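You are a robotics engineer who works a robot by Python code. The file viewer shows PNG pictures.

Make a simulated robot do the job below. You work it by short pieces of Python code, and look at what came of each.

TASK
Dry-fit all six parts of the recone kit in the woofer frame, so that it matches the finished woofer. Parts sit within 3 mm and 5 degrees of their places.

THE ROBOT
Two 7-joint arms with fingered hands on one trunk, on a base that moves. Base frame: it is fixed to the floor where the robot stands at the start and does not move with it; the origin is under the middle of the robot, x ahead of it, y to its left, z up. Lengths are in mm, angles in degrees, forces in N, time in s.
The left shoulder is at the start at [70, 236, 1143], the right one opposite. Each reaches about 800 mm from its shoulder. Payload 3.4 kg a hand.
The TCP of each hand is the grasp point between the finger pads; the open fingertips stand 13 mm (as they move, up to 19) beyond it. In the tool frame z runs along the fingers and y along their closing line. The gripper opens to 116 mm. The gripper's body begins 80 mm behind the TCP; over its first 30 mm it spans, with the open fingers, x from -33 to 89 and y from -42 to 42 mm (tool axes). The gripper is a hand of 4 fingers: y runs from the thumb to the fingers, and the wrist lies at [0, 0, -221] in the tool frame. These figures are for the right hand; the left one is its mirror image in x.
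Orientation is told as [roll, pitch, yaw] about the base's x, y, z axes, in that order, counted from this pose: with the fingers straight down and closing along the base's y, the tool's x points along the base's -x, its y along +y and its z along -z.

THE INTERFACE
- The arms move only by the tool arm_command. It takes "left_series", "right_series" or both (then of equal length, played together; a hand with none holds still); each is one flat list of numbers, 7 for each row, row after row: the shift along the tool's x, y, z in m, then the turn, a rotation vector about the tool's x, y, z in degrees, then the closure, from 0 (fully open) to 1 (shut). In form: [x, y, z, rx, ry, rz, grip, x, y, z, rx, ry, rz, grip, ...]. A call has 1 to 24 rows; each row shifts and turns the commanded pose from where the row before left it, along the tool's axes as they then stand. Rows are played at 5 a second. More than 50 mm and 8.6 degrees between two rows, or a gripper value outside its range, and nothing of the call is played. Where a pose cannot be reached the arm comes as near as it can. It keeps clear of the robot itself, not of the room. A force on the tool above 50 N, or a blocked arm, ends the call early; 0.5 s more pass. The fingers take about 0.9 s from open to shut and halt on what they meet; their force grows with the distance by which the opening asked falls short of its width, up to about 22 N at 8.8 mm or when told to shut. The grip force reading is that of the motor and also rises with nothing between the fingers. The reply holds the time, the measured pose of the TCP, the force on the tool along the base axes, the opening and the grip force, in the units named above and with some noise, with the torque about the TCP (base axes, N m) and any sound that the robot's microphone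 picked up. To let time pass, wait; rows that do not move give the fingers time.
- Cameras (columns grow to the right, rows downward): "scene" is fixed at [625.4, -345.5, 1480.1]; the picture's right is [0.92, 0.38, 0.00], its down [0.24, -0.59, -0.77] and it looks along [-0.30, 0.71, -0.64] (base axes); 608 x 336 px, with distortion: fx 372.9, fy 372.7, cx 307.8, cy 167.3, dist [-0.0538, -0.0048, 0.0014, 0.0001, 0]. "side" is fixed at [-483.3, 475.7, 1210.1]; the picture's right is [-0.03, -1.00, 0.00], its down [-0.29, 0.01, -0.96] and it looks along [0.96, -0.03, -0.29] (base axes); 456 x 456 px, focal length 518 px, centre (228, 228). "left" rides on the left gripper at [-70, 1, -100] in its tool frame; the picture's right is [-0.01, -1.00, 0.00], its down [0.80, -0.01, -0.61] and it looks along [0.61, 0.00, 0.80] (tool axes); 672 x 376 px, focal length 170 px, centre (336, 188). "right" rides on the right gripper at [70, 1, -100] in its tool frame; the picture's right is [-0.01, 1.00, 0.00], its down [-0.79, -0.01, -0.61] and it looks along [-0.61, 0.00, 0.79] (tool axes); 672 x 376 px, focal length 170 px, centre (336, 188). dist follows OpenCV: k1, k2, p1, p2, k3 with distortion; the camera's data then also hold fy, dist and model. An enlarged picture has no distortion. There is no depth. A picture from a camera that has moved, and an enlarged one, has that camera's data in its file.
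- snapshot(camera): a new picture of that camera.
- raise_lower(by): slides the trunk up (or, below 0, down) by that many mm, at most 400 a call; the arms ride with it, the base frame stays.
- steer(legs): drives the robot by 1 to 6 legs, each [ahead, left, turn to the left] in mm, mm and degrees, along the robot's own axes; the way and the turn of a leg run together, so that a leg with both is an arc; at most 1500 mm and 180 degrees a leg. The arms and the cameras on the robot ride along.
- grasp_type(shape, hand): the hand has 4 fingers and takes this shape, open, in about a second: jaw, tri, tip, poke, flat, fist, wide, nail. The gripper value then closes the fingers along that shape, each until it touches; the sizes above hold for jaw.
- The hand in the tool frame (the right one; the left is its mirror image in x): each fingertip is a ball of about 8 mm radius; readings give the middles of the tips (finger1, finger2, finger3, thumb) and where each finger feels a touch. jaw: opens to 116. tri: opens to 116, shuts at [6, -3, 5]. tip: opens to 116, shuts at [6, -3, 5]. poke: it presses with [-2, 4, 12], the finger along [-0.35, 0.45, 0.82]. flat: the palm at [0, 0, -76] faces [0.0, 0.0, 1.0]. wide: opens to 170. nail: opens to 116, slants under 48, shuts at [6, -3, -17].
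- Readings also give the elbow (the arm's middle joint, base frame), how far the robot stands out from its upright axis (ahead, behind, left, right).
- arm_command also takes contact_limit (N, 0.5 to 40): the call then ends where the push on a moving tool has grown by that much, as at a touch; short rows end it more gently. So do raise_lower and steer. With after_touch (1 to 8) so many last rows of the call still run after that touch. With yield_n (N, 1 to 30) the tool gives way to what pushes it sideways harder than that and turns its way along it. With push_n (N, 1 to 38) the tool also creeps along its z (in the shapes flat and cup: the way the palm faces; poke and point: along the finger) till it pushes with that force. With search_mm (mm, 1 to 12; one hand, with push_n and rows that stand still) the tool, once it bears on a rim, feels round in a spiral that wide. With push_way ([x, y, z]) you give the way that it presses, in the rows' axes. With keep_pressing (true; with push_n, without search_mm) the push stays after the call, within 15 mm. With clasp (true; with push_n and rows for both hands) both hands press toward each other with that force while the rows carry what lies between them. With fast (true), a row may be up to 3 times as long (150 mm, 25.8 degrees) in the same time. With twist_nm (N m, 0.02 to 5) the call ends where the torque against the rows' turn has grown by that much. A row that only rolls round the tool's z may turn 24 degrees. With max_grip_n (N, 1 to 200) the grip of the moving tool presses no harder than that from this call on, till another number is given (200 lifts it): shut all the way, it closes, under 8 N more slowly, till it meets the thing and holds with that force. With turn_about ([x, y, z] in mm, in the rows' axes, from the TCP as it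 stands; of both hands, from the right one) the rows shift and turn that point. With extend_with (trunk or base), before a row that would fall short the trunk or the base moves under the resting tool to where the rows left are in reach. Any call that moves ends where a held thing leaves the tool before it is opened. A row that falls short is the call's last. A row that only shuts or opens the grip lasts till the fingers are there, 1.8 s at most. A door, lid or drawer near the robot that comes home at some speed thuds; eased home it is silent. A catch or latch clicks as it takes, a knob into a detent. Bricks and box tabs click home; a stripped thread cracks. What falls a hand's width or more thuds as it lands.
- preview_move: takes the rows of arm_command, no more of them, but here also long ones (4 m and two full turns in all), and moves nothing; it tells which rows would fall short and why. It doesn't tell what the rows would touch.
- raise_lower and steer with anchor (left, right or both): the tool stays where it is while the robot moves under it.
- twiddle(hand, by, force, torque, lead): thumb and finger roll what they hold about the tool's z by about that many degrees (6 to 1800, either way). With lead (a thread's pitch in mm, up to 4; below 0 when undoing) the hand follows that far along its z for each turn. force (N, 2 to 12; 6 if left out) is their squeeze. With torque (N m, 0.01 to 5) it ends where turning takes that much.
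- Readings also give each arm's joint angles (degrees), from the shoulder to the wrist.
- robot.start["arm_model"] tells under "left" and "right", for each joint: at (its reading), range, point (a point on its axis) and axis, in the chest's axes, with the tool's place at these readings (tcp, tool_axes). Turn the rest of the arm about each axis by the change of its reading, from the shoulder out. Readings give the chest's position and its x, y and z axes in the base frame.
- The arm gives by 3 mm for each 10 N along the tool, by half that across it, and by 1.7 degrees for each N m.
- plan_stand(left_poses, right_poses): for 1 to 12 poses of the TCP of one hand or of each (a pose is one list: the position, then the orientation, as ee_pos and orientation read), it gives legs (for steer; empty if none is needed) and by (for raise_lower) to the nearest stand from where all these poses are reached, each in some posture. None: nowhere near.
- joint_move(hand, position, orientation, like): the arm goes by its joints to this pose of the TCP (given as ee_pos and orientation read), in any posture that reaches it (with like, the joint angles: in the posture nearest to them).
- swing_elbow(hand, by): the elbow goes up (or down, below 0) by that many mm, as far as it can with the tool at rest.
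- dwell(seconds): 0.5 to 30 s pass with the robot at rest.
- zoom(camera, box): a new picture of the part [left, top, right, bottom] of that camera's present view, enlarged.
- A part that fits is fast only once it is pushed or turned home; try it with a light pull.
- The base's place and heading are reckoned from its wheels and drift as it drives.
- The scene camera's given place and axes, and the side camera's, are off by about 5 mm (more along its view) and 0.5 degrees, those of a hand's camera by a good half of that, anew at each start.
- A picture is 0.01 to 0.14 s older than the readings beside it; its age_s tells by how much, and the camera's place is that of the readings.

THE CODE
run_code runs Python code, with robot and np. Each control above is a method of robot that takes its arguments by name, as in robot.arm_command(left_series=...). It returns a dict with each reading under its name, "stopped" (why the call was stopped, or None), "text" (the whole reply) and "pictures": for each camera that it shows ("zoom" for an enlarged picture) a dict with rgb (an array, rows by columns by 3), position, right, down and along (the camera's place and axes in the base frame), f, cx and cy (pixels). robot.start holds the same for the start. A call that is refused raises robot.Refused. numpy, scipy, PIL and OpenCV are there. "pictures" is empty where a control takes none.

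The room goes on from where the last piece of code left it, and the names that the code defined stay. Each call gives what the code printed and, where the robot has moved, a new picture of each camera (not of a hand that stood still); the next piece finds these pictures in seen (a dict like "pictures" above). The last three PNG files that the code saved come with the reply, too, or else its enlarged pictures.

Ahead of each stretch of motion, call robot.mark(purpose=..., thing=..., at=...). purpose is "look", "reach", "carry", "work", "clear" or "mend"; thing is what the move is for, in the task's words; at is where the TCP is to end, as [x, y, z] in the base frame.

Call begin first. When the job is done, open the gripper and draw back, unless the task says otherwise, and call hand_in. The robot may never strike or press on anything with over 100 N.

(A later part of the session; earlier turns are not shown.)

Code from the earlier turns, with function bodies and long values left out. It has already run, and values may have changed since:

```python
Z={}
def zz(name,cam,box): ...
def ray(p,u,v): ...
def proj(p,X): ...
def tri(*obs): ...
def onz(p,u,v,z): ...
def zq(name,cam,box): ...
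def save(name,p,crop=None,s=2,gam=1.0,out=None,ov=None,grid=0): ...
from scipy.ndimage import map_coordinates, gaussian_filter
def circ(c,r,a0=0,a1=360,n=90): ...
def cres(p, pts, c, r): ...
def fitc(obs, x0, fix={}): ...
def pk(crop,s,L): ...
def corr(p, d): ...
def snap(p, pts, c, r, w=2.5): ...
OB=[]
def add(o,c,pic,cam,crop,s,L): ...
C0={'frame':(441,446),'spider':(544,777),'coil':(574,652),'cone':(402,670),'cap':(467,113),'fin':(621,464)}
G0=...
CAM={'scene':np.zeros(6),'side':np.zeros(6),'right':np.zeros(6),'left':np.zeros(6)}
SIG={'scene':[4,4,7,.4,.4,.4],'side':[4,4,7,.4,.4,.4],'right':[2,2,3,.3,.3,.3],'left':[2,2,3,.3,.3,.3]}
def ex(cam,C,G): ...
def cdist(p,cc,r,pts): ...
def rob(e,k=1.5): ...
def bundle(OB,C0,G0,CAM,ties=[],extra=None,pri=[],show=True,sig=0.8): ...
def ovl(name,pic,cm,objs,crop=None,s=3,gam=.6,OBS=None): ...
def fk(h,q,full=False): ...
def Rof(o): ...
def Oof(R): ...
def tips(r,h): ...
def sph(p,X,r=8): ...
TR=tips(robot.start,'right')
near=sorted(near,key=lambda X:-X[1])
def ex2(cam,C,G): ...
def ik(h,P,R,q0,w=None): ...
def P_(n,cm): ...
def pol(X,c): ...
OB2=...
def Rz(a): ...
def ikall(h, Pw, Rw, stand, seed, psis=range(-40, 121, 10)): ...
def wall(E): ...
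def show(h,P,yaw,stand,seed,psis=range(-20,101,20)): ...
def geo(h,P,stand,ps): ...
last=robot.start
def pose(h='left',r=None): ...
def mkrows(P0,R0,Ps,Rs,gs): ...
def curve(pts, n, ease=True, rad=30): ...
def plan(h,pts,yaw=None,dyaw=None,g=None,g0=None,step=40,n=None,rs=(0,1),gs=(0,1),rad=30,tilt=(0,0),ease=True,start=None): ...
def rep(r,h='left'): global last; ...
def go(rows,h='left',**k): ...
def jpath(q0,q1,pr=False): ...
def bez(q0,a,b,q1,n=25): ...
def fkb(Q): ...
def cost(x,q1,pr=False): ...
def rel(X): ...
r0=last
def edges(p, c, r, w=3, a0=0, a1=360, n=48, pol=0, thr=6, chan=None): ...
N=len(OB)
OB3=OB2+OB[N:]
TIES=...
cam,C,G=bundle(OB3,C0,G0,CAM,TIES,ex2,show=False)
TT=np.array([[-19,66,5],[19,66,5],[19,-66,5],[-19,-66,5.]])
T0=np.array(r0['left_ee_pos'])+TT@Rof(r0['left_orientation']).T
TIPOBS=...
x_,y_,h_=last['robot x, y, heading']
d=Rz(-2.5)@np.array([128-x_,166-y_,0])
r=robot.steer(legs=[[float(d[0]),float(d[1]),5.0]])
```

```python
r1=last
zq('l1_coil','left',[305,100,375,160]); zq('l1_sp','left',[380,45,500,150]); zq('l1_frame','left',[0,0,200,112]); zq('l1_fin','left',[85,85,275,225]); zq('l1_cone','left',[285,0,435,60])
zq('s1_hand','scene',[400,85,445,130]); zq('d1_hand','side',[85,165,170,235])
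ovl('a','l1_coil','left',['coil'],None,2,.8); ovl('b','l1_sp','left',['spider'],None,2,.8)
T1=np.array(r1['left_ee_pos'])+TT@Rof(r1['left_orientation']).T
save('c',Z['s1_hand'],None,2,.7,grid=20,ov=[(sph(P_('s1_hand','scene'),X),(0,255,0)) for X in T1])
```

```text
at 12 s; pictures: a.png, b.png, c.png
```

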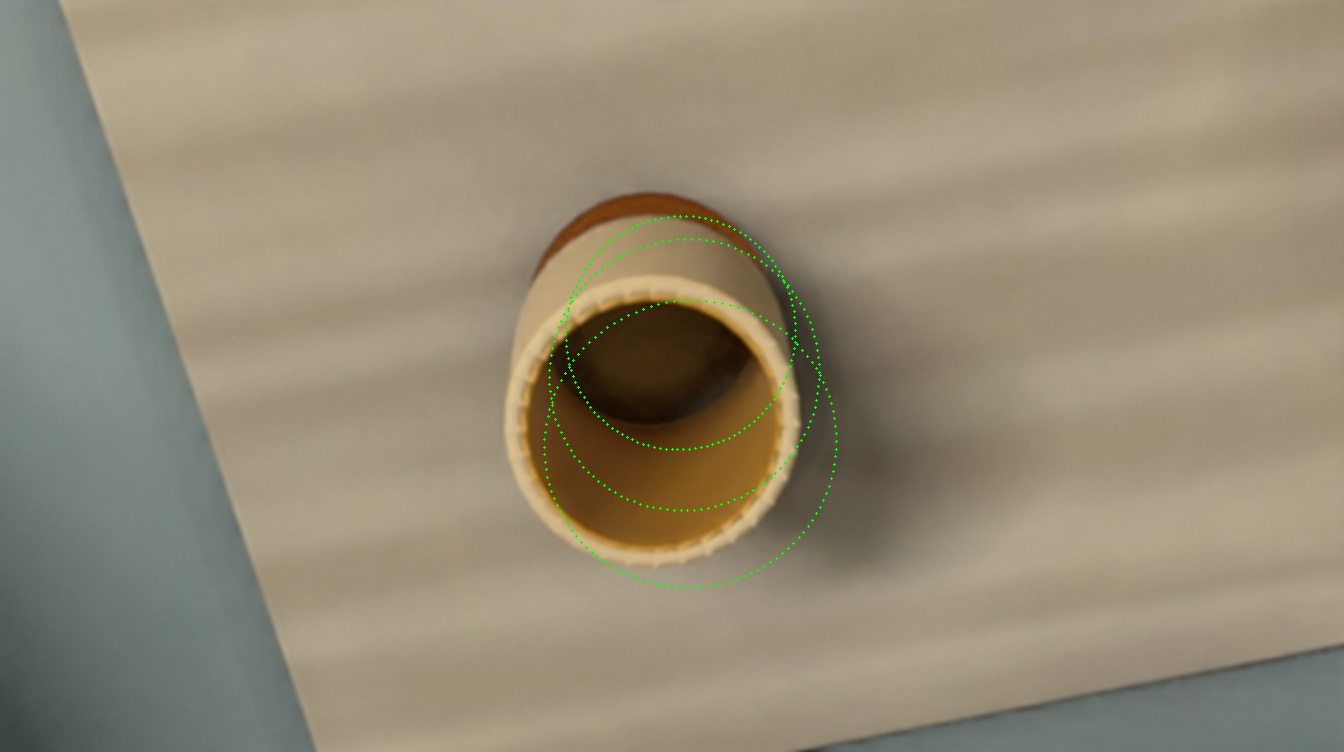

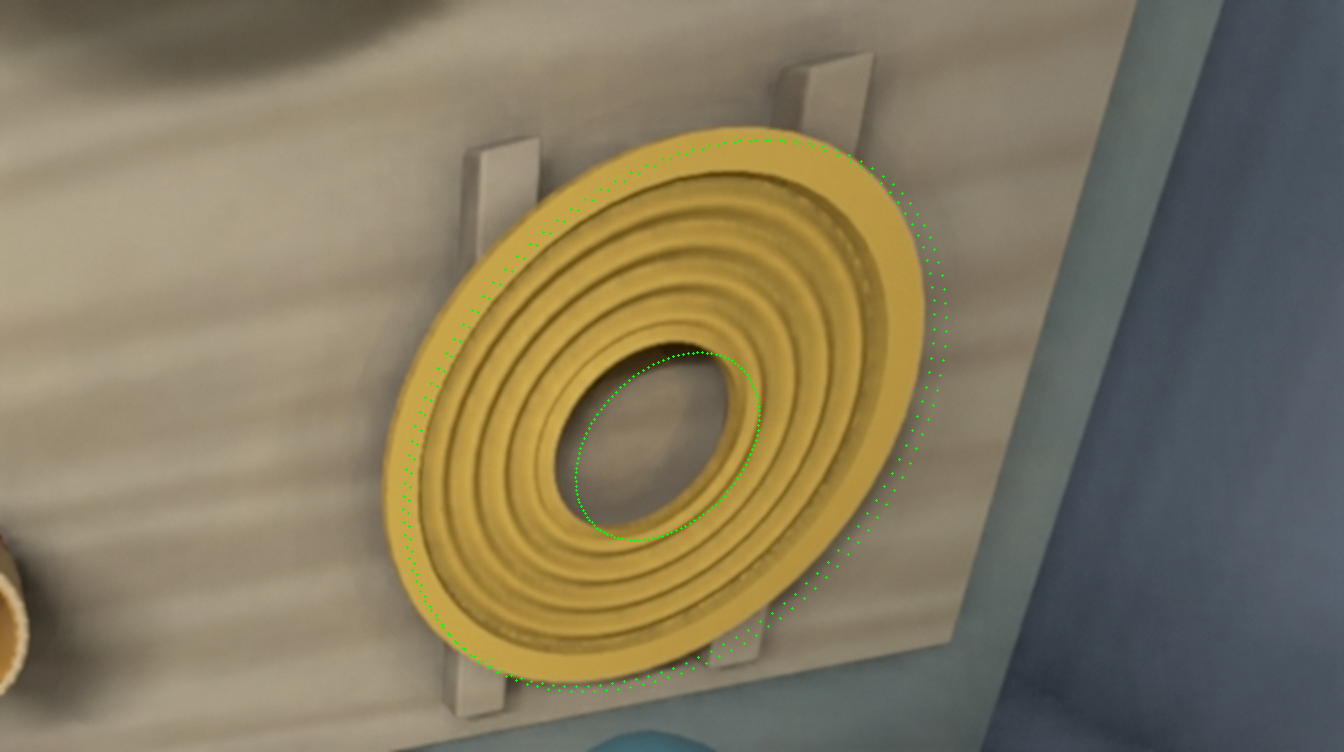

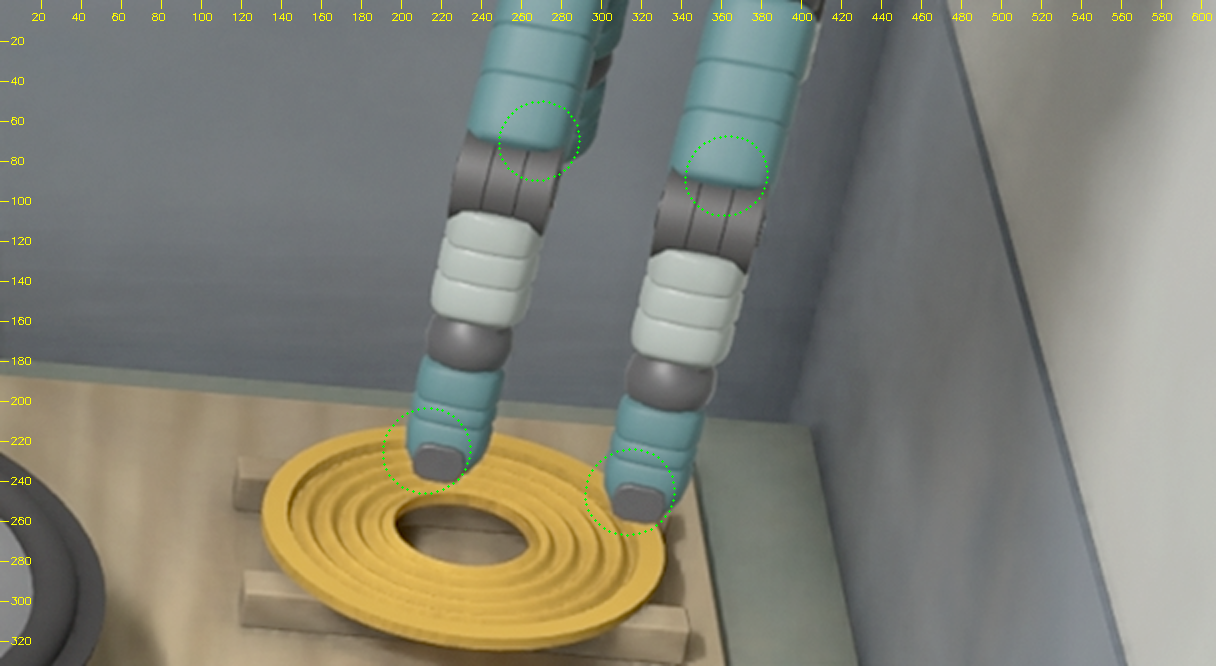

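```python
from scipy.sparse import lil_matrix
def picinfo(name):
    if name[0]=='s': return 'scene',None,True
    if name[0]=='d': return 'side',None,True
    g=name.split('_')[0]; return 'left',g,g=='l0'
X={}; PRI={}
def par(k,v,s,mean=None):
    X[k]=np.array(v,float); PRI[k]=(np.array(v if mean is None else mean,float),np.array(s,float))
for k in('scene','side','left'): par(k,cam[k],SIG[k],np.zeros(6))
par('D',[-2.5,-4,0],[10,10,1],[0,0,0]); par('rtip',[8],[.3])
for k,v in C.items(): par(k,v+[-2.5,-4],[30,30])
for k,v in G.items(): par(k,v,[20,20])
def newpose(g): par(g,np.zeros(6),[.35,.35,.35,.12,.12,.12])
newpose('l0'); newpose('l1')
def PP(name,X=X):
    cm,g,pre=picinfo(name); d=X[cm] if g is None else X[cm]+X[g]
    p=corr(Z[name],d)
    if pre:
        D=X['D']; B=Rz(D[2]); c=np.array([450,450,0.])
        p['position']=B@(p['position']-c)+c+[D[0],D[1],0]
        for a in('right','down','along'): p[a]=B@p[a]
    return p
def pkeys(name):
    cm,g,pre=picinfo(name); return [cm]+([g] if g else [])+(['D'] if pre else [])
RES={}
def addc(o,c,pic,pts,sig=.8):
    if len(pts)==0: return
    RES['c',o,c,pic]=(pkeys(pic)+[o,(o,c)],lambda X,P:rob(cdist(P(pic),np.array([*X[o],X[o,c][0]]),X[o,c][1],pts)/sig),pts)
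def addtip(pic,T,pts,i,sig=.25):
    # outline of a fingertip in the hand's own camera: only the mount counts
    def f(X,P):
        p=corr(Z[pic],X['left']); out=[]
        for u,v in pts:
            o,d=ray(p,u,v); e=T-o; out.append(np.linalg.norm(e-d*(e@d))-X['rtip'][0])
        return np.array(out)/sig
    RES['tip',pic,i]=(['left','rtip'],f,pts)
def addpt(pic,T,uv,i,sig,pre=False):
    if pre: RES['pt',pic,i]=([picinfo(pic)[0]],lambda X,P:(proj(corr(Z[pic],X[picinfo(pic)[0]]),T)[0]-uv)/sig,None)
    else: RES['pt',pic,i]=(pkeys(pic),lambda X,P:(proj(P(pic),T)[0]-uv)/sig,None)
def tie(a,b,i,d,s): RES['tie',a,b,i]=([a,b],lambda X,P:np.array([(X[a][i]-X[b][i]-d)/s]),None)
for o,c,pic,cm,pts in OB3: addc(o,c,pic,pts,1.0)
for t in TIES: tie(*t)
for i,(pic,T,pts) in enumerate(TIPOBS): addtip(pic,T,pts,i)
addpt('d_lh1',near[0],(146,381.5),0,5,True); addpt('d_lh2',near[1],(260,371.5),0,5,True)
U=proj(Z['s_rh'],TR)
for i,uv in zip(np.argsort(U[:,0]),[(181,268),(256,292),(352,83),(420,101)]): addpt('s_rh',TR[i],uv,i,3,True)
def capres(X,P):
    o,d=ray(P('d_gask'),373,258); e=np.array([*X['cap'],X['cap','top'][0]+7])-o; e=e-d*(e@d); return np.array([e[1]/.7])
RES['capside']=(pkeys('d_gask')+['cap',('cap','top')],capres,None)
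def solve(free=None,nfev=15):
    keys=[k for k in X if free is None or k in free]; off={};n=0
    for k in keys: off[k]=n;n+=len(X[k])
    items=[(k,v) for k,v in RES.items() if any(a in off for a in v[0])]
    def un(x):
        Y=dict(X)
        for k in keys: Y[k]=x[off[k]:off[k]+len(X[k])]
        return Y
    def parts(x):
        Y=un(x); cache={}
        def P(nm):
            if nm not in cache: cache[nm]=PP(nm,Y)
            return cache[nm]
        return [v[1](Y,P) for k,v in items]+[(Y[k]-PRI[k][0])/PRI[k][1] for k in keys]
    x=np.concatenate([X[k] for k in keys]); pr=parts(x); m=sum(map(len,pr)); S=lil_matrix((m,n),dtype=int); r=0
    for ks,q in zip([v[0] for k,v in items]+[[k] for k in keys],pr):
        for k in ks:
            if k in off: S[r:r+len(q),off[k]:off[k]+len(X[k])]=1
        r+=len(q)
    from scipy.optimize._numdiff import approx_derivative, group_columns
    S=S.tocsr(); grp=group_columns(S); f=lambda x:np.concatenate(parts(x))
    for it in range(nfev):
        f0=f(x); J=approx_derivative(f,x,method='2-point',abs_step=1e-4,f0=f0,sparsity=(S,grp)).toarray()
        dx=-np.linalg.solve(J.T@J+1e-6*np.eye(n),J.T@f0); a=1
        while a>.05 and np.sum(f(x+a*dx)**2)>np.sum(f0**2): a/=2
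        x=x+a*dx
        if np.abs(a*dx).max()<.01: break
    X.update(un(x)); sd=np.sqrt(np.diag(np.linalg.inv(J.T@J)))
    return {k:sd[off[k]:off[k]+len(X[k])] for k in keys}
def pr(keys,sd=None):
    for k in keys: print(k,np.round(X[k],2).tolist(),'' if not sd or k not in sd else '+-'+str(np.round(sd[k],2).tolist()))
def resid(flt=lambda k:True):
    print([(k[1:] if k[0]=='c' else k,round(float(np.sqrt(np.mean(v[1](X,PP)**2))),1)) for k,v in RES.items() if flt(k)])
def ov(name,pic,objs,crop=None,s=2,gam=.7,more=[],grid=0):
    p=PP(pic); o_=[]
    for k in X:
        if isinstance(k,tuple) and (k[0] in objs or k in objs): o_.append((proj(p,circ([*X[k[0]],X[k][0]],X[k][1],n=120))-0.5,(0,255,0)))
    for k,v in RES.items():
        if k[0]=='c' and k[3]==pic: o_.append((v[2]-.5,(255,0,0)))
    save(name,Z[pic],crop,s,gam,ov=o_+more,grid=grid)
def auto(o,c,pic,sig=1.0,**k):
    pts=edges(PP(pic),[*X[o],X[o,c][0]],X[o,c][1],**k); addc(o,c,pic,pts,sig); return len(pts)
addc('coil','top','l1_coil',pk([0,0],2,[(652,275),(505,420),(650,566),(801,420),(548,317),(757,317),(547,523),(756,523)]),1.5)
addc('coil','collar','l1_coil',pk([0,0],2,[(650,215),(580,236),(720,234)]),1.5)
addc('coil','bot','l1_coil',pk([0,0],2,[(650,192),(580,215),(718,214)]),1.5)
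addc('spider','out','l1_sp',pk([0,0],2,[(925,295),(870,490),(700,650),(575,681),(880,180),(450,630)]),1.5)
addc('spider','low','l1_sp',pk([0,0],2,[(383,480),(440,310),(600,168)]),1.5)
U=proj(PP('s1_hand'),T1); i=np.argsort(-U[:,1])[:2]
for j in i: addpt('s1_hand',T1[j],(222,219.5) if U[j,0]<270 else (323,240),j,3)
sd=solve(); pr(['scene','side','left','D','rtip','l0','l1']+list(C),sd); pr(list(G),sd)
ov('a','l1_frame',['frame']); ov('b','l1_fin',['fin']); ov('c','l1_sp',['spider'])
```

```text
scene [2.05, 1.18, 2.57, -0.21, 0.56, 0.18] +-[1.51, 1.05, 1.95, 0.06, 0.09, 0.07]
side [2.75, -1.44, 2.42, 0.22, -0.12, 0.13] +-[1.28, 0.82, 1.74, 0.05, 0.09, 0.06]
left [-2.13, -2.38, 0.31, -0.06, 0.35, 0.11] +-[0.36, 0.42, 0.23, 0.16, 0.13, 0.06]
D [-1.94, -3.44, -0.12] +-[1.14, 1.04, 0.23]
rtip [7.54] +-[0.15]
l0 [0.09, -0.02, 0.07, 0.07, 0.1, 0.12] +-[0.33, 0.33, 0.32, 0.11, 0.1, 0.09]
l1 [0.02, 0.15, -0.11, -0.02, 0.05, 0.02] +-[0.34, 0.33, 0.33, 0.11, 0.11, 0.11]
frame [453.0, 440.12] +-[0.94, 0.86]
spider [559.19, 775.97] +-[0.78, 0.69]
coil [588.03, 649.01] +-[0.59, 0.57]
cone [414.93, 666.08] +-[0.63, 0.87]
cap [472.57, 110.43] +-[2.08, 1.19]
fin [630.09, 459.54] +-[0.86, 0.7]
g1 [515.66, 169.42] +-[1.86, 1.13]
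g2 [607.49, 199.71] +-[1.75, 1.12]
('frame', 'rim') [859.22, 87.67] +-[0.43, 0.19]
('frame', 'rimlow') [850.14, 87.65] +-[0.46, 0.21]
('frame', 'gap') [809.82, 14.34] +-[0.51, 0.11]
('frame', 'pole') [809.22, 11.31] +-[0.56, 0.25]
('frame', 'plate') [809.83, 35.79] +-[0.52, 0.16]
('frame', 'splip') [822.38, 49.74] +-[0.54, 0.19]
('frame', 'magbot') [782.36, 43.51] +-[0.66, 0.52]
('spider', 'out') [799.77, 45.41] +-[0.68, 0.16]
('spider', 'low') [796.79, 45.4] +-[0.69, 0.18]
('spider', 'hole') [799.87, 15.66] +-[0.69, 0.21]
('coil', 'top') [823.81, 14.99] +-[0.58, 0.09]
('coil', 'collar') [802.18, 14.97] +-[0.61, 0.12]
('coil', 'bot') [787.05, 13.47] +-[0.66, 0.25]
('cone', 'out') [820.21, 80.07] +-[0.54, 0.18]
('cone', 'in') [820.95, 63.37] +-[0.55, 0.16]
('cone', 'hole') [793.12, 15.71] +-[0.6, 0.12]
('cone', 'ring') [786.96, 44.34] +-[0.69, 0.57]
('cap', 'top') [788.74, 27.02] +-[0.77, 0.18]
('cap', 'bot') [782.47, 26.99] +-[0.71, 0.2]
('fin', 'gout') [863.21, 83.15] +-[0.49, 0.2]
('fin', 'gin') [863.21, 74.75] +-[0.49, 0.18]
('fin', 'ginlow') [856.65, 74.71] +-[0.57, 0.21]
('fin', 'in') [854.98, 63.5] +-[0.54, 0.18]
('fin', 'captop') [840.47, 27.32] +-[0.68, 0.29]
('fin', 'capbot') [832.91, 27.02] +-[0.71, 0.34]
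('fin', 'rimlow') [850.19, 87.56] +-[0.52, 0.27]
('fin', 'magbot') [782.37, 42.27] +-[0.72, 0.53]
('g1', 'out') [789.77, 83.14] +-[0.84, 0.21]
('g1', 'in') [789.77, 74.77] +-[0.84, 0.2]
('g1', 'outlow') [782.4, 83.14] +-[0.76, 0.22]
('g2', 'out') [789.77, 83.13] +-[0.84, 0.21]
('g2', 'in') [789.77, 74.73] +-[0.84, 0.2]
('g2', 'outlow') [782.51, 83.13] +-[0.76, 0.22]
at 12 s; pictures: a.png, b.png, c.png
```

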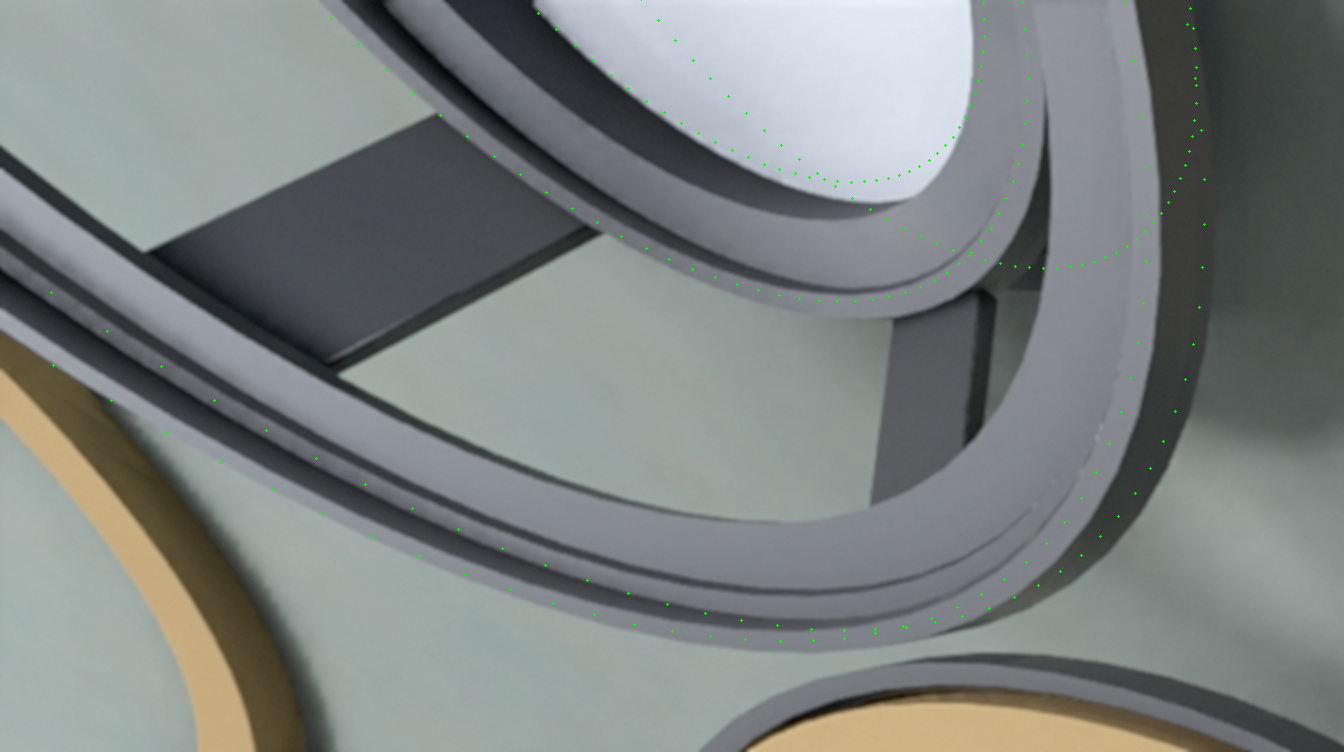

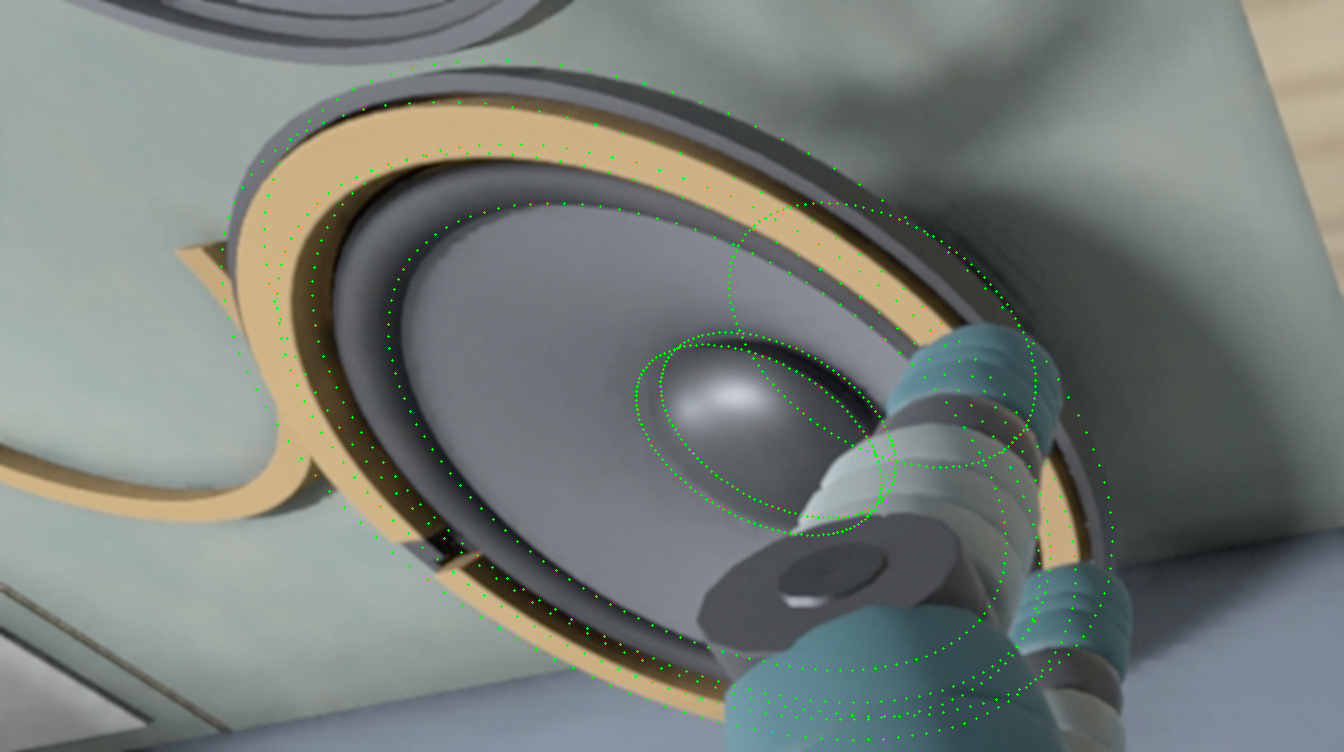

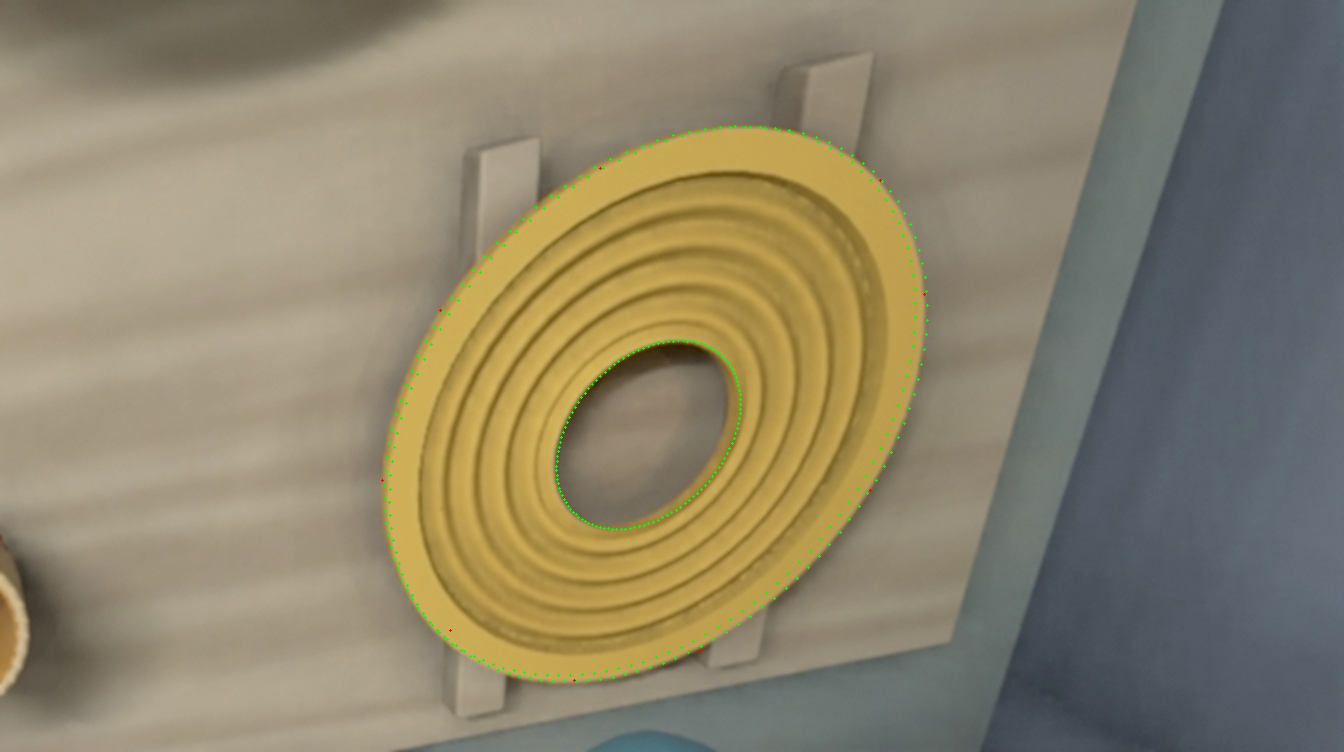

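```python
def addp(o,c,pic,L,crop=(0,0),s=2,sig=1.2,w=2):
    pts=snap(PP(pic),pk(crop,s,L),[*X[o],X[o,c][0]],X[o,c][1],w); addc(o,c,pic,pts,sig)
addp('frame','rim','l1_frame',[(800,652),(600,617),(400,548),(200,450),(950,630),(1100,508),(1159,300),(1150,100)])
addp('frame','rimlow','l1_frame',[(1213,220),(1195,400),(1100,560)])
addp('frame','splip','l1_frame',[(850,319),(650,258),(450,125),(980,282),(1040,160)])
addp('frame','plate','l1_frame',[(880,203),(700,138),(560,30)])
addp('fin','gout','l1_fin',[(450,104),(300,142),(237,270),(600,674),(700,164)])
addp('fin','gin','l1_fin',[(520,157),(350,190),(292,300),(330,425),(750,225)])
sd=solve(); pr(['scene','side','left','D','rtip','l0','l1']+list(C)+[('frame','rim'),('frame','gap'),('spider','out'),('coil','top'),('cone','out'),('cap','bot')],sd)
resid(lambda k:k[0]!='tie')
ov('a','l1_frame',['frame']); ov('b','l1_fin',['fin']); ov('c','l0_frame',['frame'],[120,0,552,376],3)
```

```text
scene [1.13, 2.0, 4.63, -0.16, 0.6, 0.19] +-[1.41, 0.94, 1.82, 0.05, 0.08, 0.07]
side [2.18, -1.53, 3.11, 0.19, -0.08, 0.17] +-[1.18, 0.78, 1.68, 0.05, 0.08, 0.06]
left [-1.74, -1.95, 0.22, 0.11, 0.21, 0.08] +-[0.29, 0.36, 0.22, 0.13, 0.1, 0.06]
D [-0.58, -3.85, 0.14] +-[0.89, 0.83, 0.16]
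rtip [7.49] +-[0.14]
l0 [0.06, -0.1, 0.14, 0.07, 0.11, 0.11] +-[0.33, 0.32, 0.31, 0.11, 0.1, 0.08]
l1 [0.05, 0.29, -0.34, 0.01, 0.0, -0.01] +-[0.34, 0.31, 0.3, 0.1, 0.1, 0.11]
frame [454.05, 439.61] +-[0.64, 0.65]
spider [558.63, 775.49] +-[0.67, 0.62]
coil [587.68, 648.69] +-[0.51, 0.5]
cone [415.02, 665.17] +-[0.56, 0.64]
cap [474.83, 110.47] +-[1.39, 1.09]
fin [630.57, 459.65] +-[0.61, 0.63]
g1 [517.47, 169.63] +-[1.24, 1.05]
g2 [609.01, 200.25] +-[1.19, 1.04]
('frame', 'rim') [859.02, 87.69] +-[0.41, 0.18]
('frame', 'gap') [809.63, 14.35] +-[0.49, 0.11]
('spider', 'out') [799.8, 45.35] +-[0.62, 0.16]
('coil', 'top') [823.83, 15.0] +-[0.53, 0.08]
('cone', 'out') [820.18, 79.94] +-[0.51, 0.17]
('cap', 'bot') [782.29, 26.92] +-[0.69, 0.2]
[(('frame', 'rim', 's_frame'), 1.0), (('frame', 'rim', 'd_frame'), 1.6), (('frame', 'rimlow', 's_frame'), 0.2), (('frame', 'rimlow', 'd_frame'), 0.3), (('frame', 'gap', 's_frame'), 0.7), (('frame', 'gap', 'd_frame'), 0.6), (('frame', 'pole', 's_frame'), 0.8), (('frame', 'plate', 's_frame'), 0.9), (('frame', 'splip', 's_frame'), 0.8), (('frame', 'splip', 'd_frame'), 0.9), (('frame', 'magbot', 's_frame'), 2.2), (('frame', 'magbot', 'd_frame'), 1.6), (('spider', 'out', 's_back'), 0.3), (('spider', 'out', 'd_sp'), 0.4), (('spider', 'low', 's_back'), 1.9), (('spider', 'low', 'd_sp'), 0.4), (('spider', 'hole', 's_back'), 0.7), (('spider', 'hole', 'd_sp'), 1.1), (('coil', 'top', 's_back'), 1.4), (('coil', 'top', 'd_coil'), 0.8), (('coil', 'collar', 's_back'), 0.3), (('coil', 'collar', 'd_coil'), 0.2), (('coil', 'bot', 'd_coil'), 1.2), (('cone', 'out', 's_cone'), 0.8), (('cone', 'out', 'd_cone'), 0.8), (('cone', 'in', 's_cone'), 1.3), (('cone', 'in', 'd_cone'), 1.9), (('cone', 'hole', 's_cone'), 1.0), (('cone', 'hole', 'd_cone'), 0.5), (('cone',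 'ring', 'd_cone'), 1.0), (('cap', 'top', 's_cap'), 0.4), (('cap', 'bot', 's_cap'), 0.5), (('fin', 'gout', 's_fin'), 0.7), (('fin', 'gout', 'd_frame'), 1.4), (('fin', 'gin', 's_fin'), 0.6), (('fin', 'gin', 'd_frame'), 1.5), (('fin', 'ginlow', 's_fin'), 1.2), (('fin', 'ginlow', 'd_frame'), 1.8), (('fin', 'in', 's_fin'), 0.8), (('fin', 'in', 'd_frame'), 0.5), (('fin', 'captop', 's_fin'), 0.8), (('fin', 'capbot', 's_fin'), 1.0), (('fin', 'rimlow', 's_fin'), 0.6), (('fin', 'magbot', 's_fin'), 0.3), (('g1', 'out', 's_g'), 0.5), (('g1', 'in', 's_g'), 0.5), (('g1', 'outlow', 's_g'), 1.6), (('g2', 'out', 's_g'), 2.0), (('g2', 'in', 's_g'), 2.0), (('g2', 'outlow', 's_g'), 1.6), (('frame', 'gap', 'l0_gap'), 0.4), (('frame', 'plate', 'l0_gap'), 0.5), (('frame', 'splip', 'l0_gap'), 0.6), (('frame', 'rim', 'l0_frame'), 1.8), (('cone', 'out', 'l0_cone'), 0.7), (('cone', 'in', 'l0_cone'), 1.6), (('cone', 'hole', 'l0_cone'), 0.8), (('tip', 'l0_tipA', 0), 1.0), (('tip', 'l0_tipA', 1), 1.3), (('tip', 'l0_tipB', 2), 1.1), (('tip', 'l0_tipB', 3), 1.1), (('pt', 'd_lh1', 0), 0.8), (('pt', 'd_lh2', 0), 0.5), (('pt', 's_rh', np.int64(3)), 0.5), (('pt', 's_rh', np.int64(2)), 0.4), (('pt', 's_rh', np.int64(0)), 0.1), (('pt', 's_rh', np.int64(1)), 0.1), ('apside', 2.0), (('coil', 'top', 'l1_coil'), 0.3), (('coil', 'collar', 'l1_coil'), 0.1), (('coil', 'bot', 'l1_coil'), 0.1), (('spider', 'out', 'l1_sp'), 1.0), (('spider', 'low', 'l1_sp'), 1.0), (('pt', 's1_hand', np.int64(1)), 0.3), (('pt', 's1_hand', np.int64(0)), 0.3), (('frame', 'rim', 'l1_frame'), 0.7), (('frame', 'rimlow', 'l1_frame'), 0.3), (('frame', 'splip', 'l1_frame'), 0.3), (('frame', 'plate', 'l1_frame'), 0.4), (('fin', 'gout', 'l1_fin'), 0.4), (('fin', 'gin', 'l1_fin'), 0.3)]
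at 12 s; pictures: a.png, b.png, c.png
```

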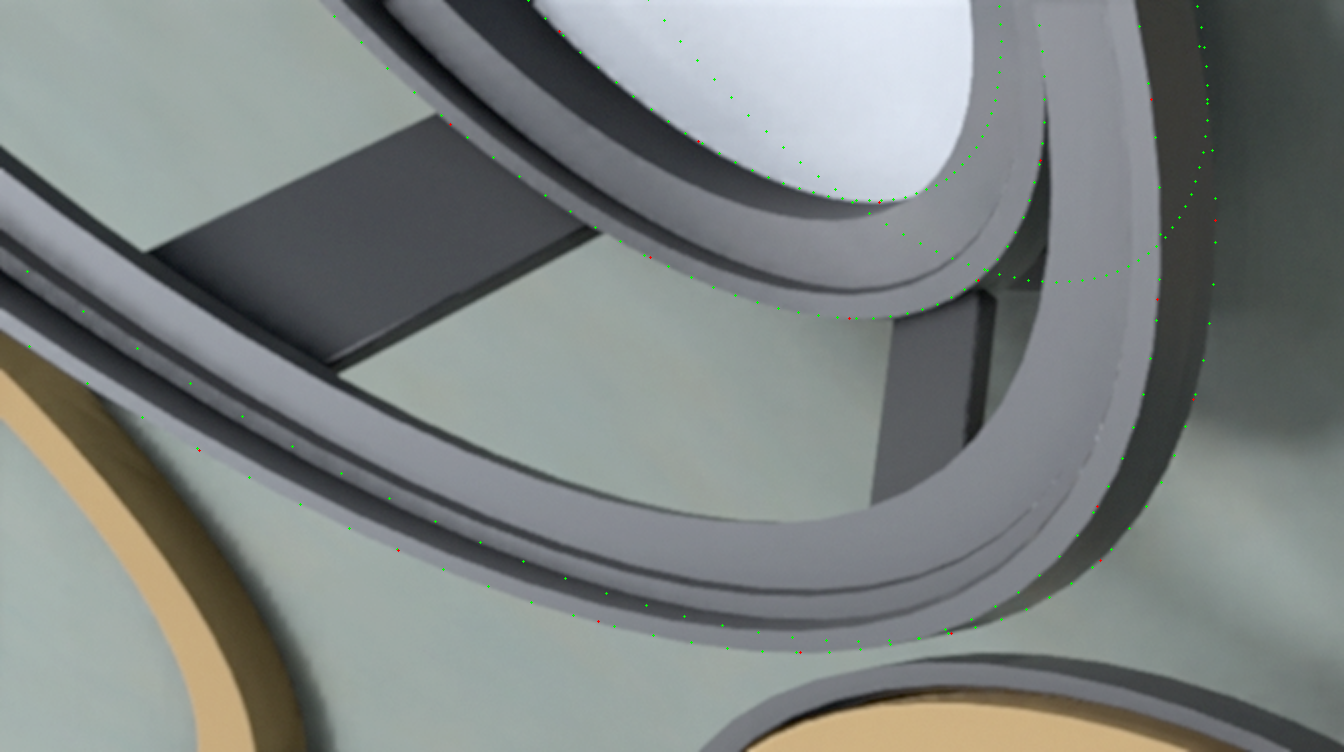

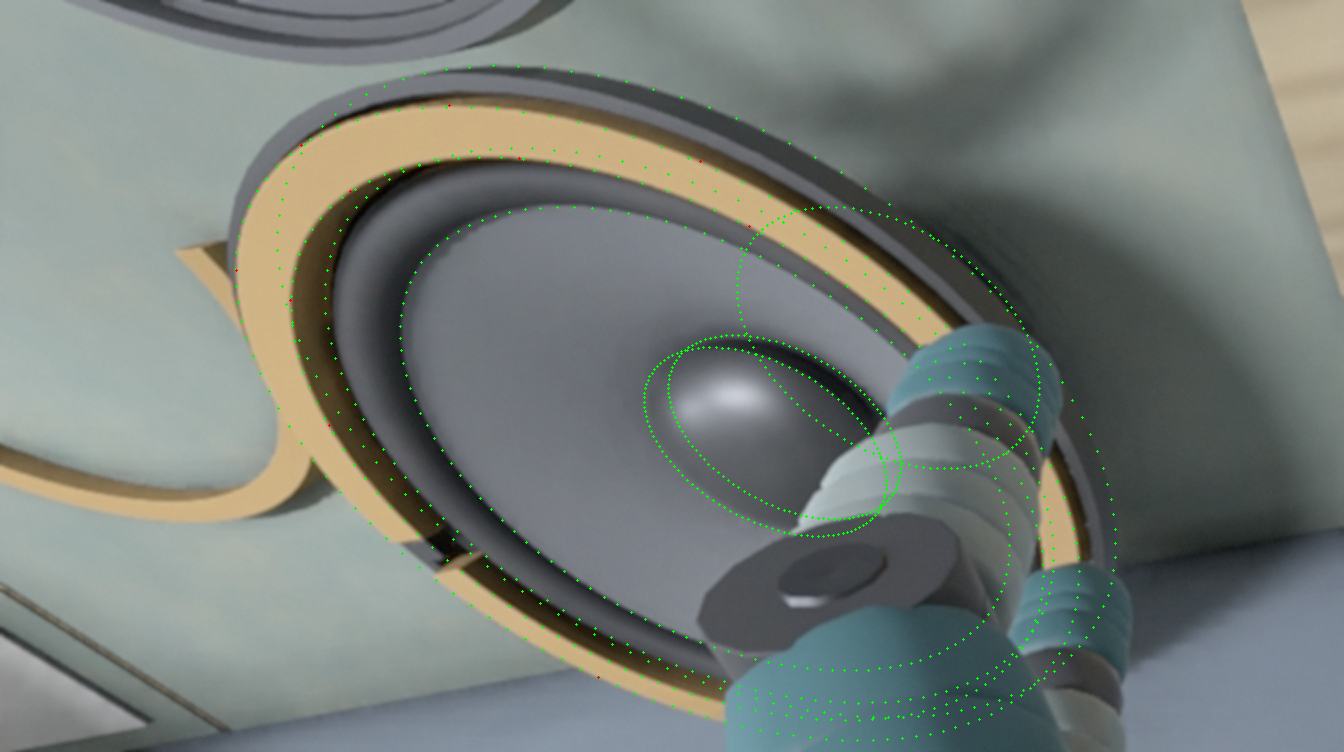

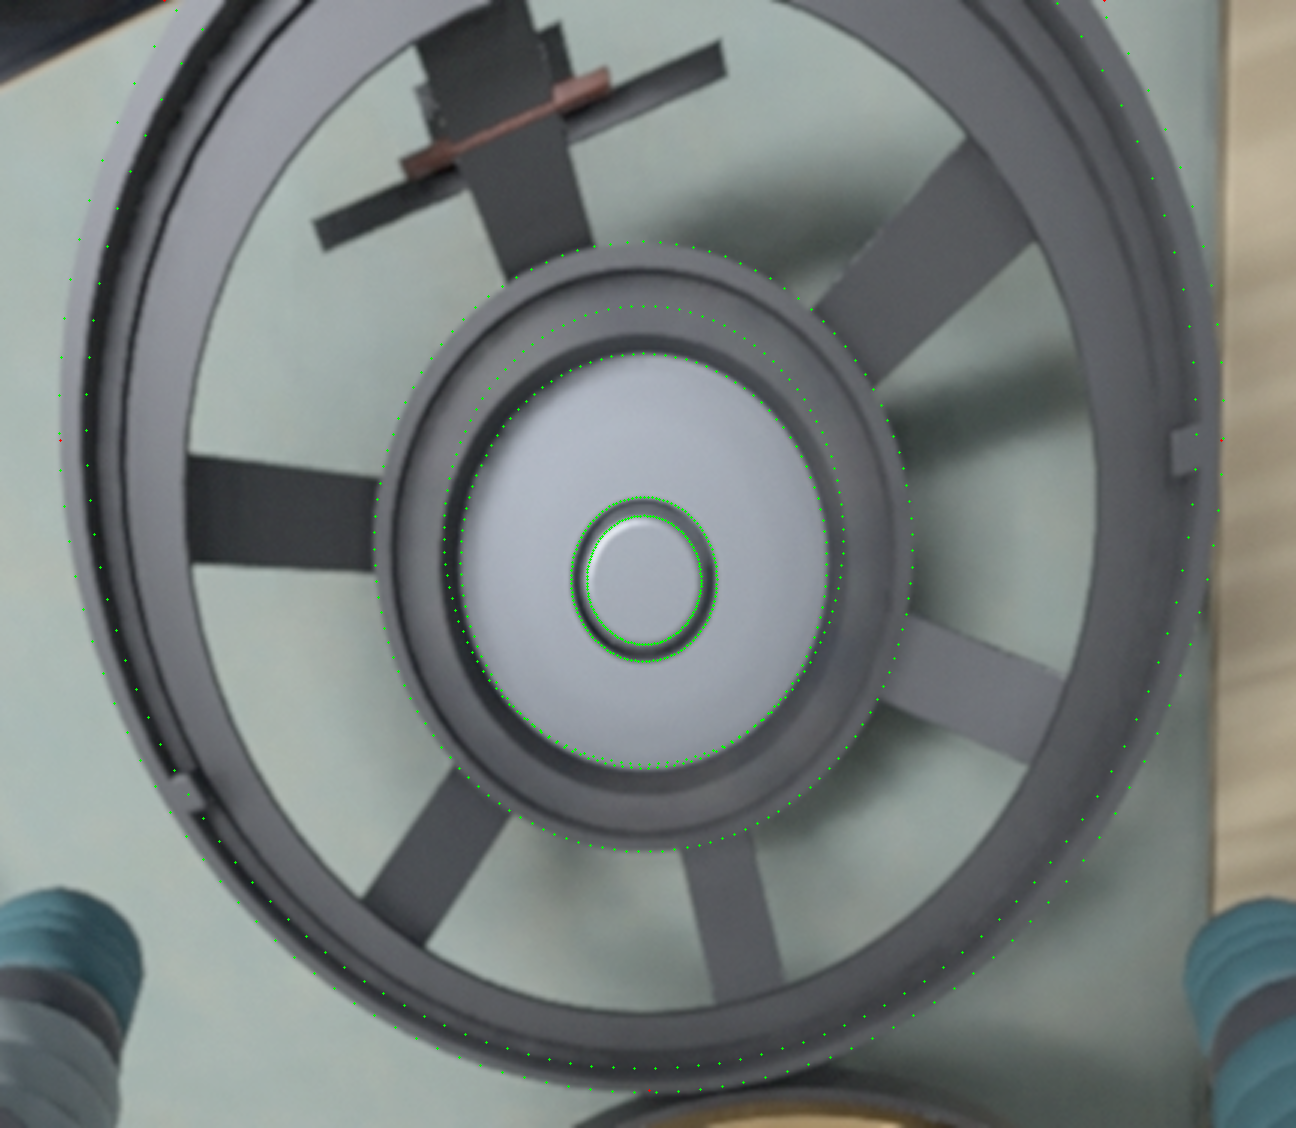

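```python
robot.mark(purpose='reach',thing='voice coil',at=[587.7,648.7,822.5])
rows=plan('left',[[587.7,648.7,885],[587.7,648.7,822.5]],yaw=180,g=0.6,step=25,gs=(0,.7))
r=go(rows); r2=r
zq('l2_coil','left',[280,130,392,235]); zq('d2_coil','side',[100,225,165,290]); zq('s2_coil','scene',[395,115,440,155])
newpose('l2')
ov('a','l2_coil',['coil']); ov('b','d2_coil',['coil'],more=[(sph(PP('d2_coil'),T),(255,255,0)) for T in tips(r,'left')])
```

```text
t 14.1 stopped None | pos [586.3, 646.7, 821.1] [0.1, 0.0, 179.9] F [-0.1, 0.4, 0.0] T [0.0, 0.0, -0.02] w 43.6 gf 0.1
   tips [[-19.8, 30.3, 4.6], [19.5, 30.7, 5.5], [18.7, -29.5, 5.1], [-18.7, -28.9, 4.0]] q [43.3, 60.2, -40.9, 79.0, -112.0, 91.9, 93.9] elbow [280.6, 639.4, 1044.2] wall 200 chest [131.5, 163.3, 1140.1]
    ["left joints allow a turn about the tool's z of: [260.0, -80.0]"]
at 14 s; pictures: scene, left, side, a.png, b.png
```

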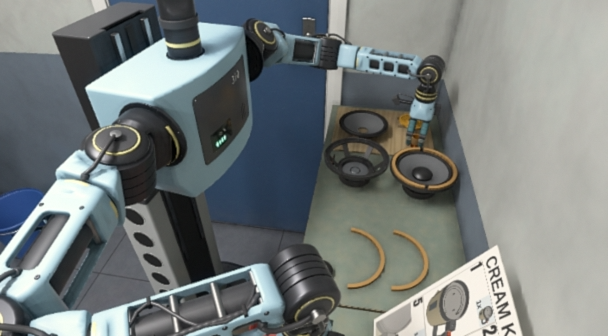

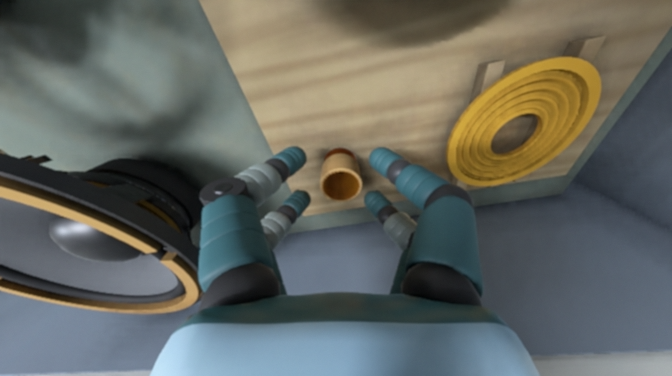

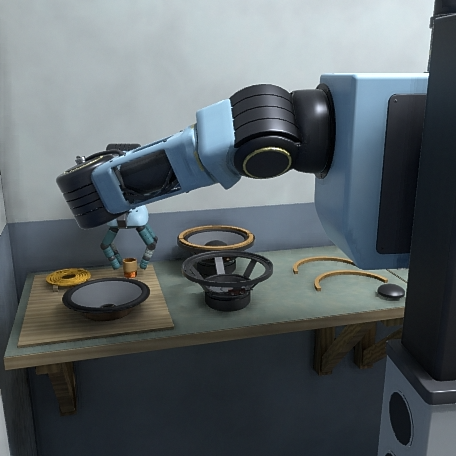

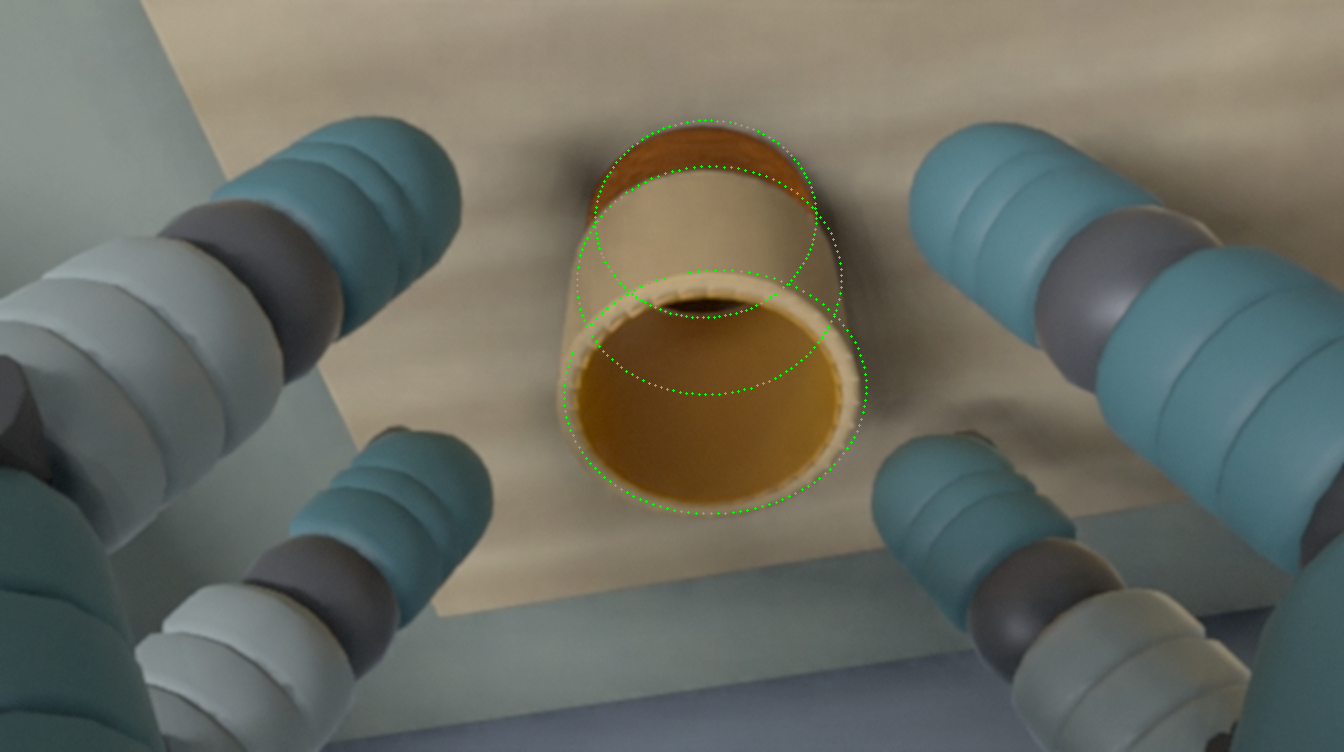

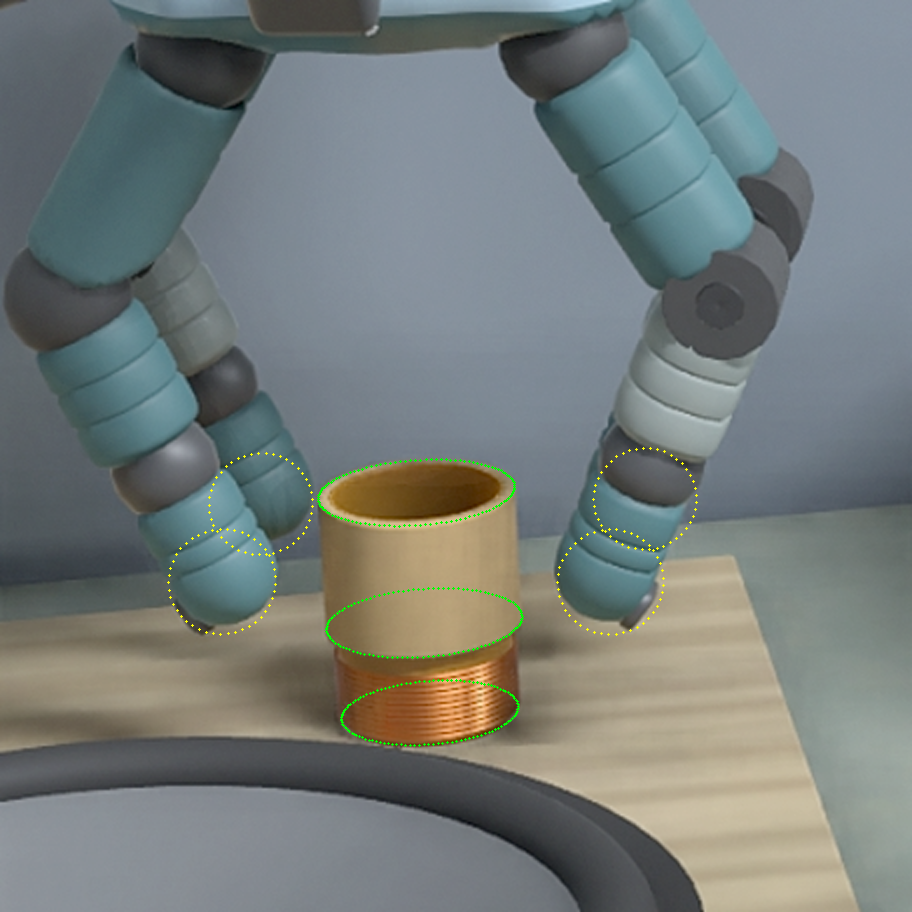

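```python
zq('l2_sp','left',[435,30,615,195]); zq('l2_fin','left',[0,140,210,320])
P0,R0=pose()
d=R0.T@np.array([1.3,1.4,0.3])/1000
rows=[*d,0,0,0,0.68]+[0,0,0,0,0,0,1.0]
r=go([float(v) for v in rows],max_grip_n=7)
print(r['text'])
zq('l3_coil','left',[280,130,392,235]); zq('d3_coil','side',[100,225,165,290])
newpose('l3'); r3=r
ov('a','l3_coil',['coil']); ov('b','d3_coil',['coil'],more=[(sph(PP('d3_coil'),T),(255,255,0)) for T in tips(r,'left')])
```

```text
t 16.3 stopped None | pos [588.5, 648.8, 823.1] [0.1, 0.0, 179.9] F [-0.2, -0.3, 0.5] T [0.0, -0.01, -0.01] w 5.2 gf 7.4
   tips [[-19.5, 6.3, 2.6], [19.1, 6.2, 2.8], [19.1, -7.8, 2.7], [-19.6, -6.9, 2.9]] q [43.8, 60.0, -40.9, 78.4, -112.2, 92.1, 93.5] elbow [281.9, 639.8, 1044.9] wall 200 chest [131.5, 163.4, 1140.1]
    ['left_touch: [[-14.8, 3.6, 5.6], [13.4, 3.7, 3.9], [14.0, -5.1, 3.6], [-15.3, -4.6, 2.8]]', "left joints allow a turn about the tool's z of: [260.0, -80.0]"]
time: 16.3
left_ee_pos: [588.5, 648.8, 823.1]
left_orientation: [0.1, 0.0, 179.9]
left_wrist_force: [-0.2, -0.3, 0.5]
left_wrist_torque: [0.0, -0.01, -0.01]
left_width: 5.2
left_grasp_force: 7.4
left_shape: jaw
left_fingertips: [[-19.5, 6.3, 2.6], [19.1, 6.2, 2.8], [19.1, -7.8, 2.7], [-19.6, -6.9, 2.9]]
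left_touch: [[-14.8, 3.6, 5.6], [13.4, 3.7, 3.9], [14.0, -5.1, 3.6], [-15.3, -4.6, 2.8]]
left_joint angles: [43.8, 60.0, -40.9, 78.4, -112.2, 92.1, 93.5]
left_elbow: [281.9, 639.8, 1044.9]
right_ee_pos: [535.1, -135.4, 899.5]
right_orientation: [0.1, -0.3, 4.8]
right_wrist_force: [-0.1, -0.7, -0.2]
right_wrist_torque: [0.02, -0.02, 0.01]
right_width: 116.0
right_grasp_force: 0.1
right_shape: jaw
right_fingertips: [[19.5, 65.8, 5.5], [-19.2, 65.7, 4.6], [-19.6, -66.5, 5.0], [19.2, -66.6, 4.9]]
right_joint angles: [76.4, 84.0, -79.5, 124.3, 87.0, -88.0, -49.8]
right_elbow: [297.3, -330.2, 1132.0]
left joints allow a turn about the tool's z of: [260.0, -80.0]
trunk travel left (down, up): [-647.0, 293.0]
robot x, y, heading: [132.1, 164.1, 4.8]
stands out: [538.0, 263.0, 534.0, 570.0]
chest position: [131.5, 163.4, 1140.1]
chest axes: [[0.9965, 0.0835, -0.0023], [-0.0835, 0.9965, -0.0002], [0.0022, 0.0004, 1.0]]
at 16 s; pictures: scene, left, side, a.png, b.png
```

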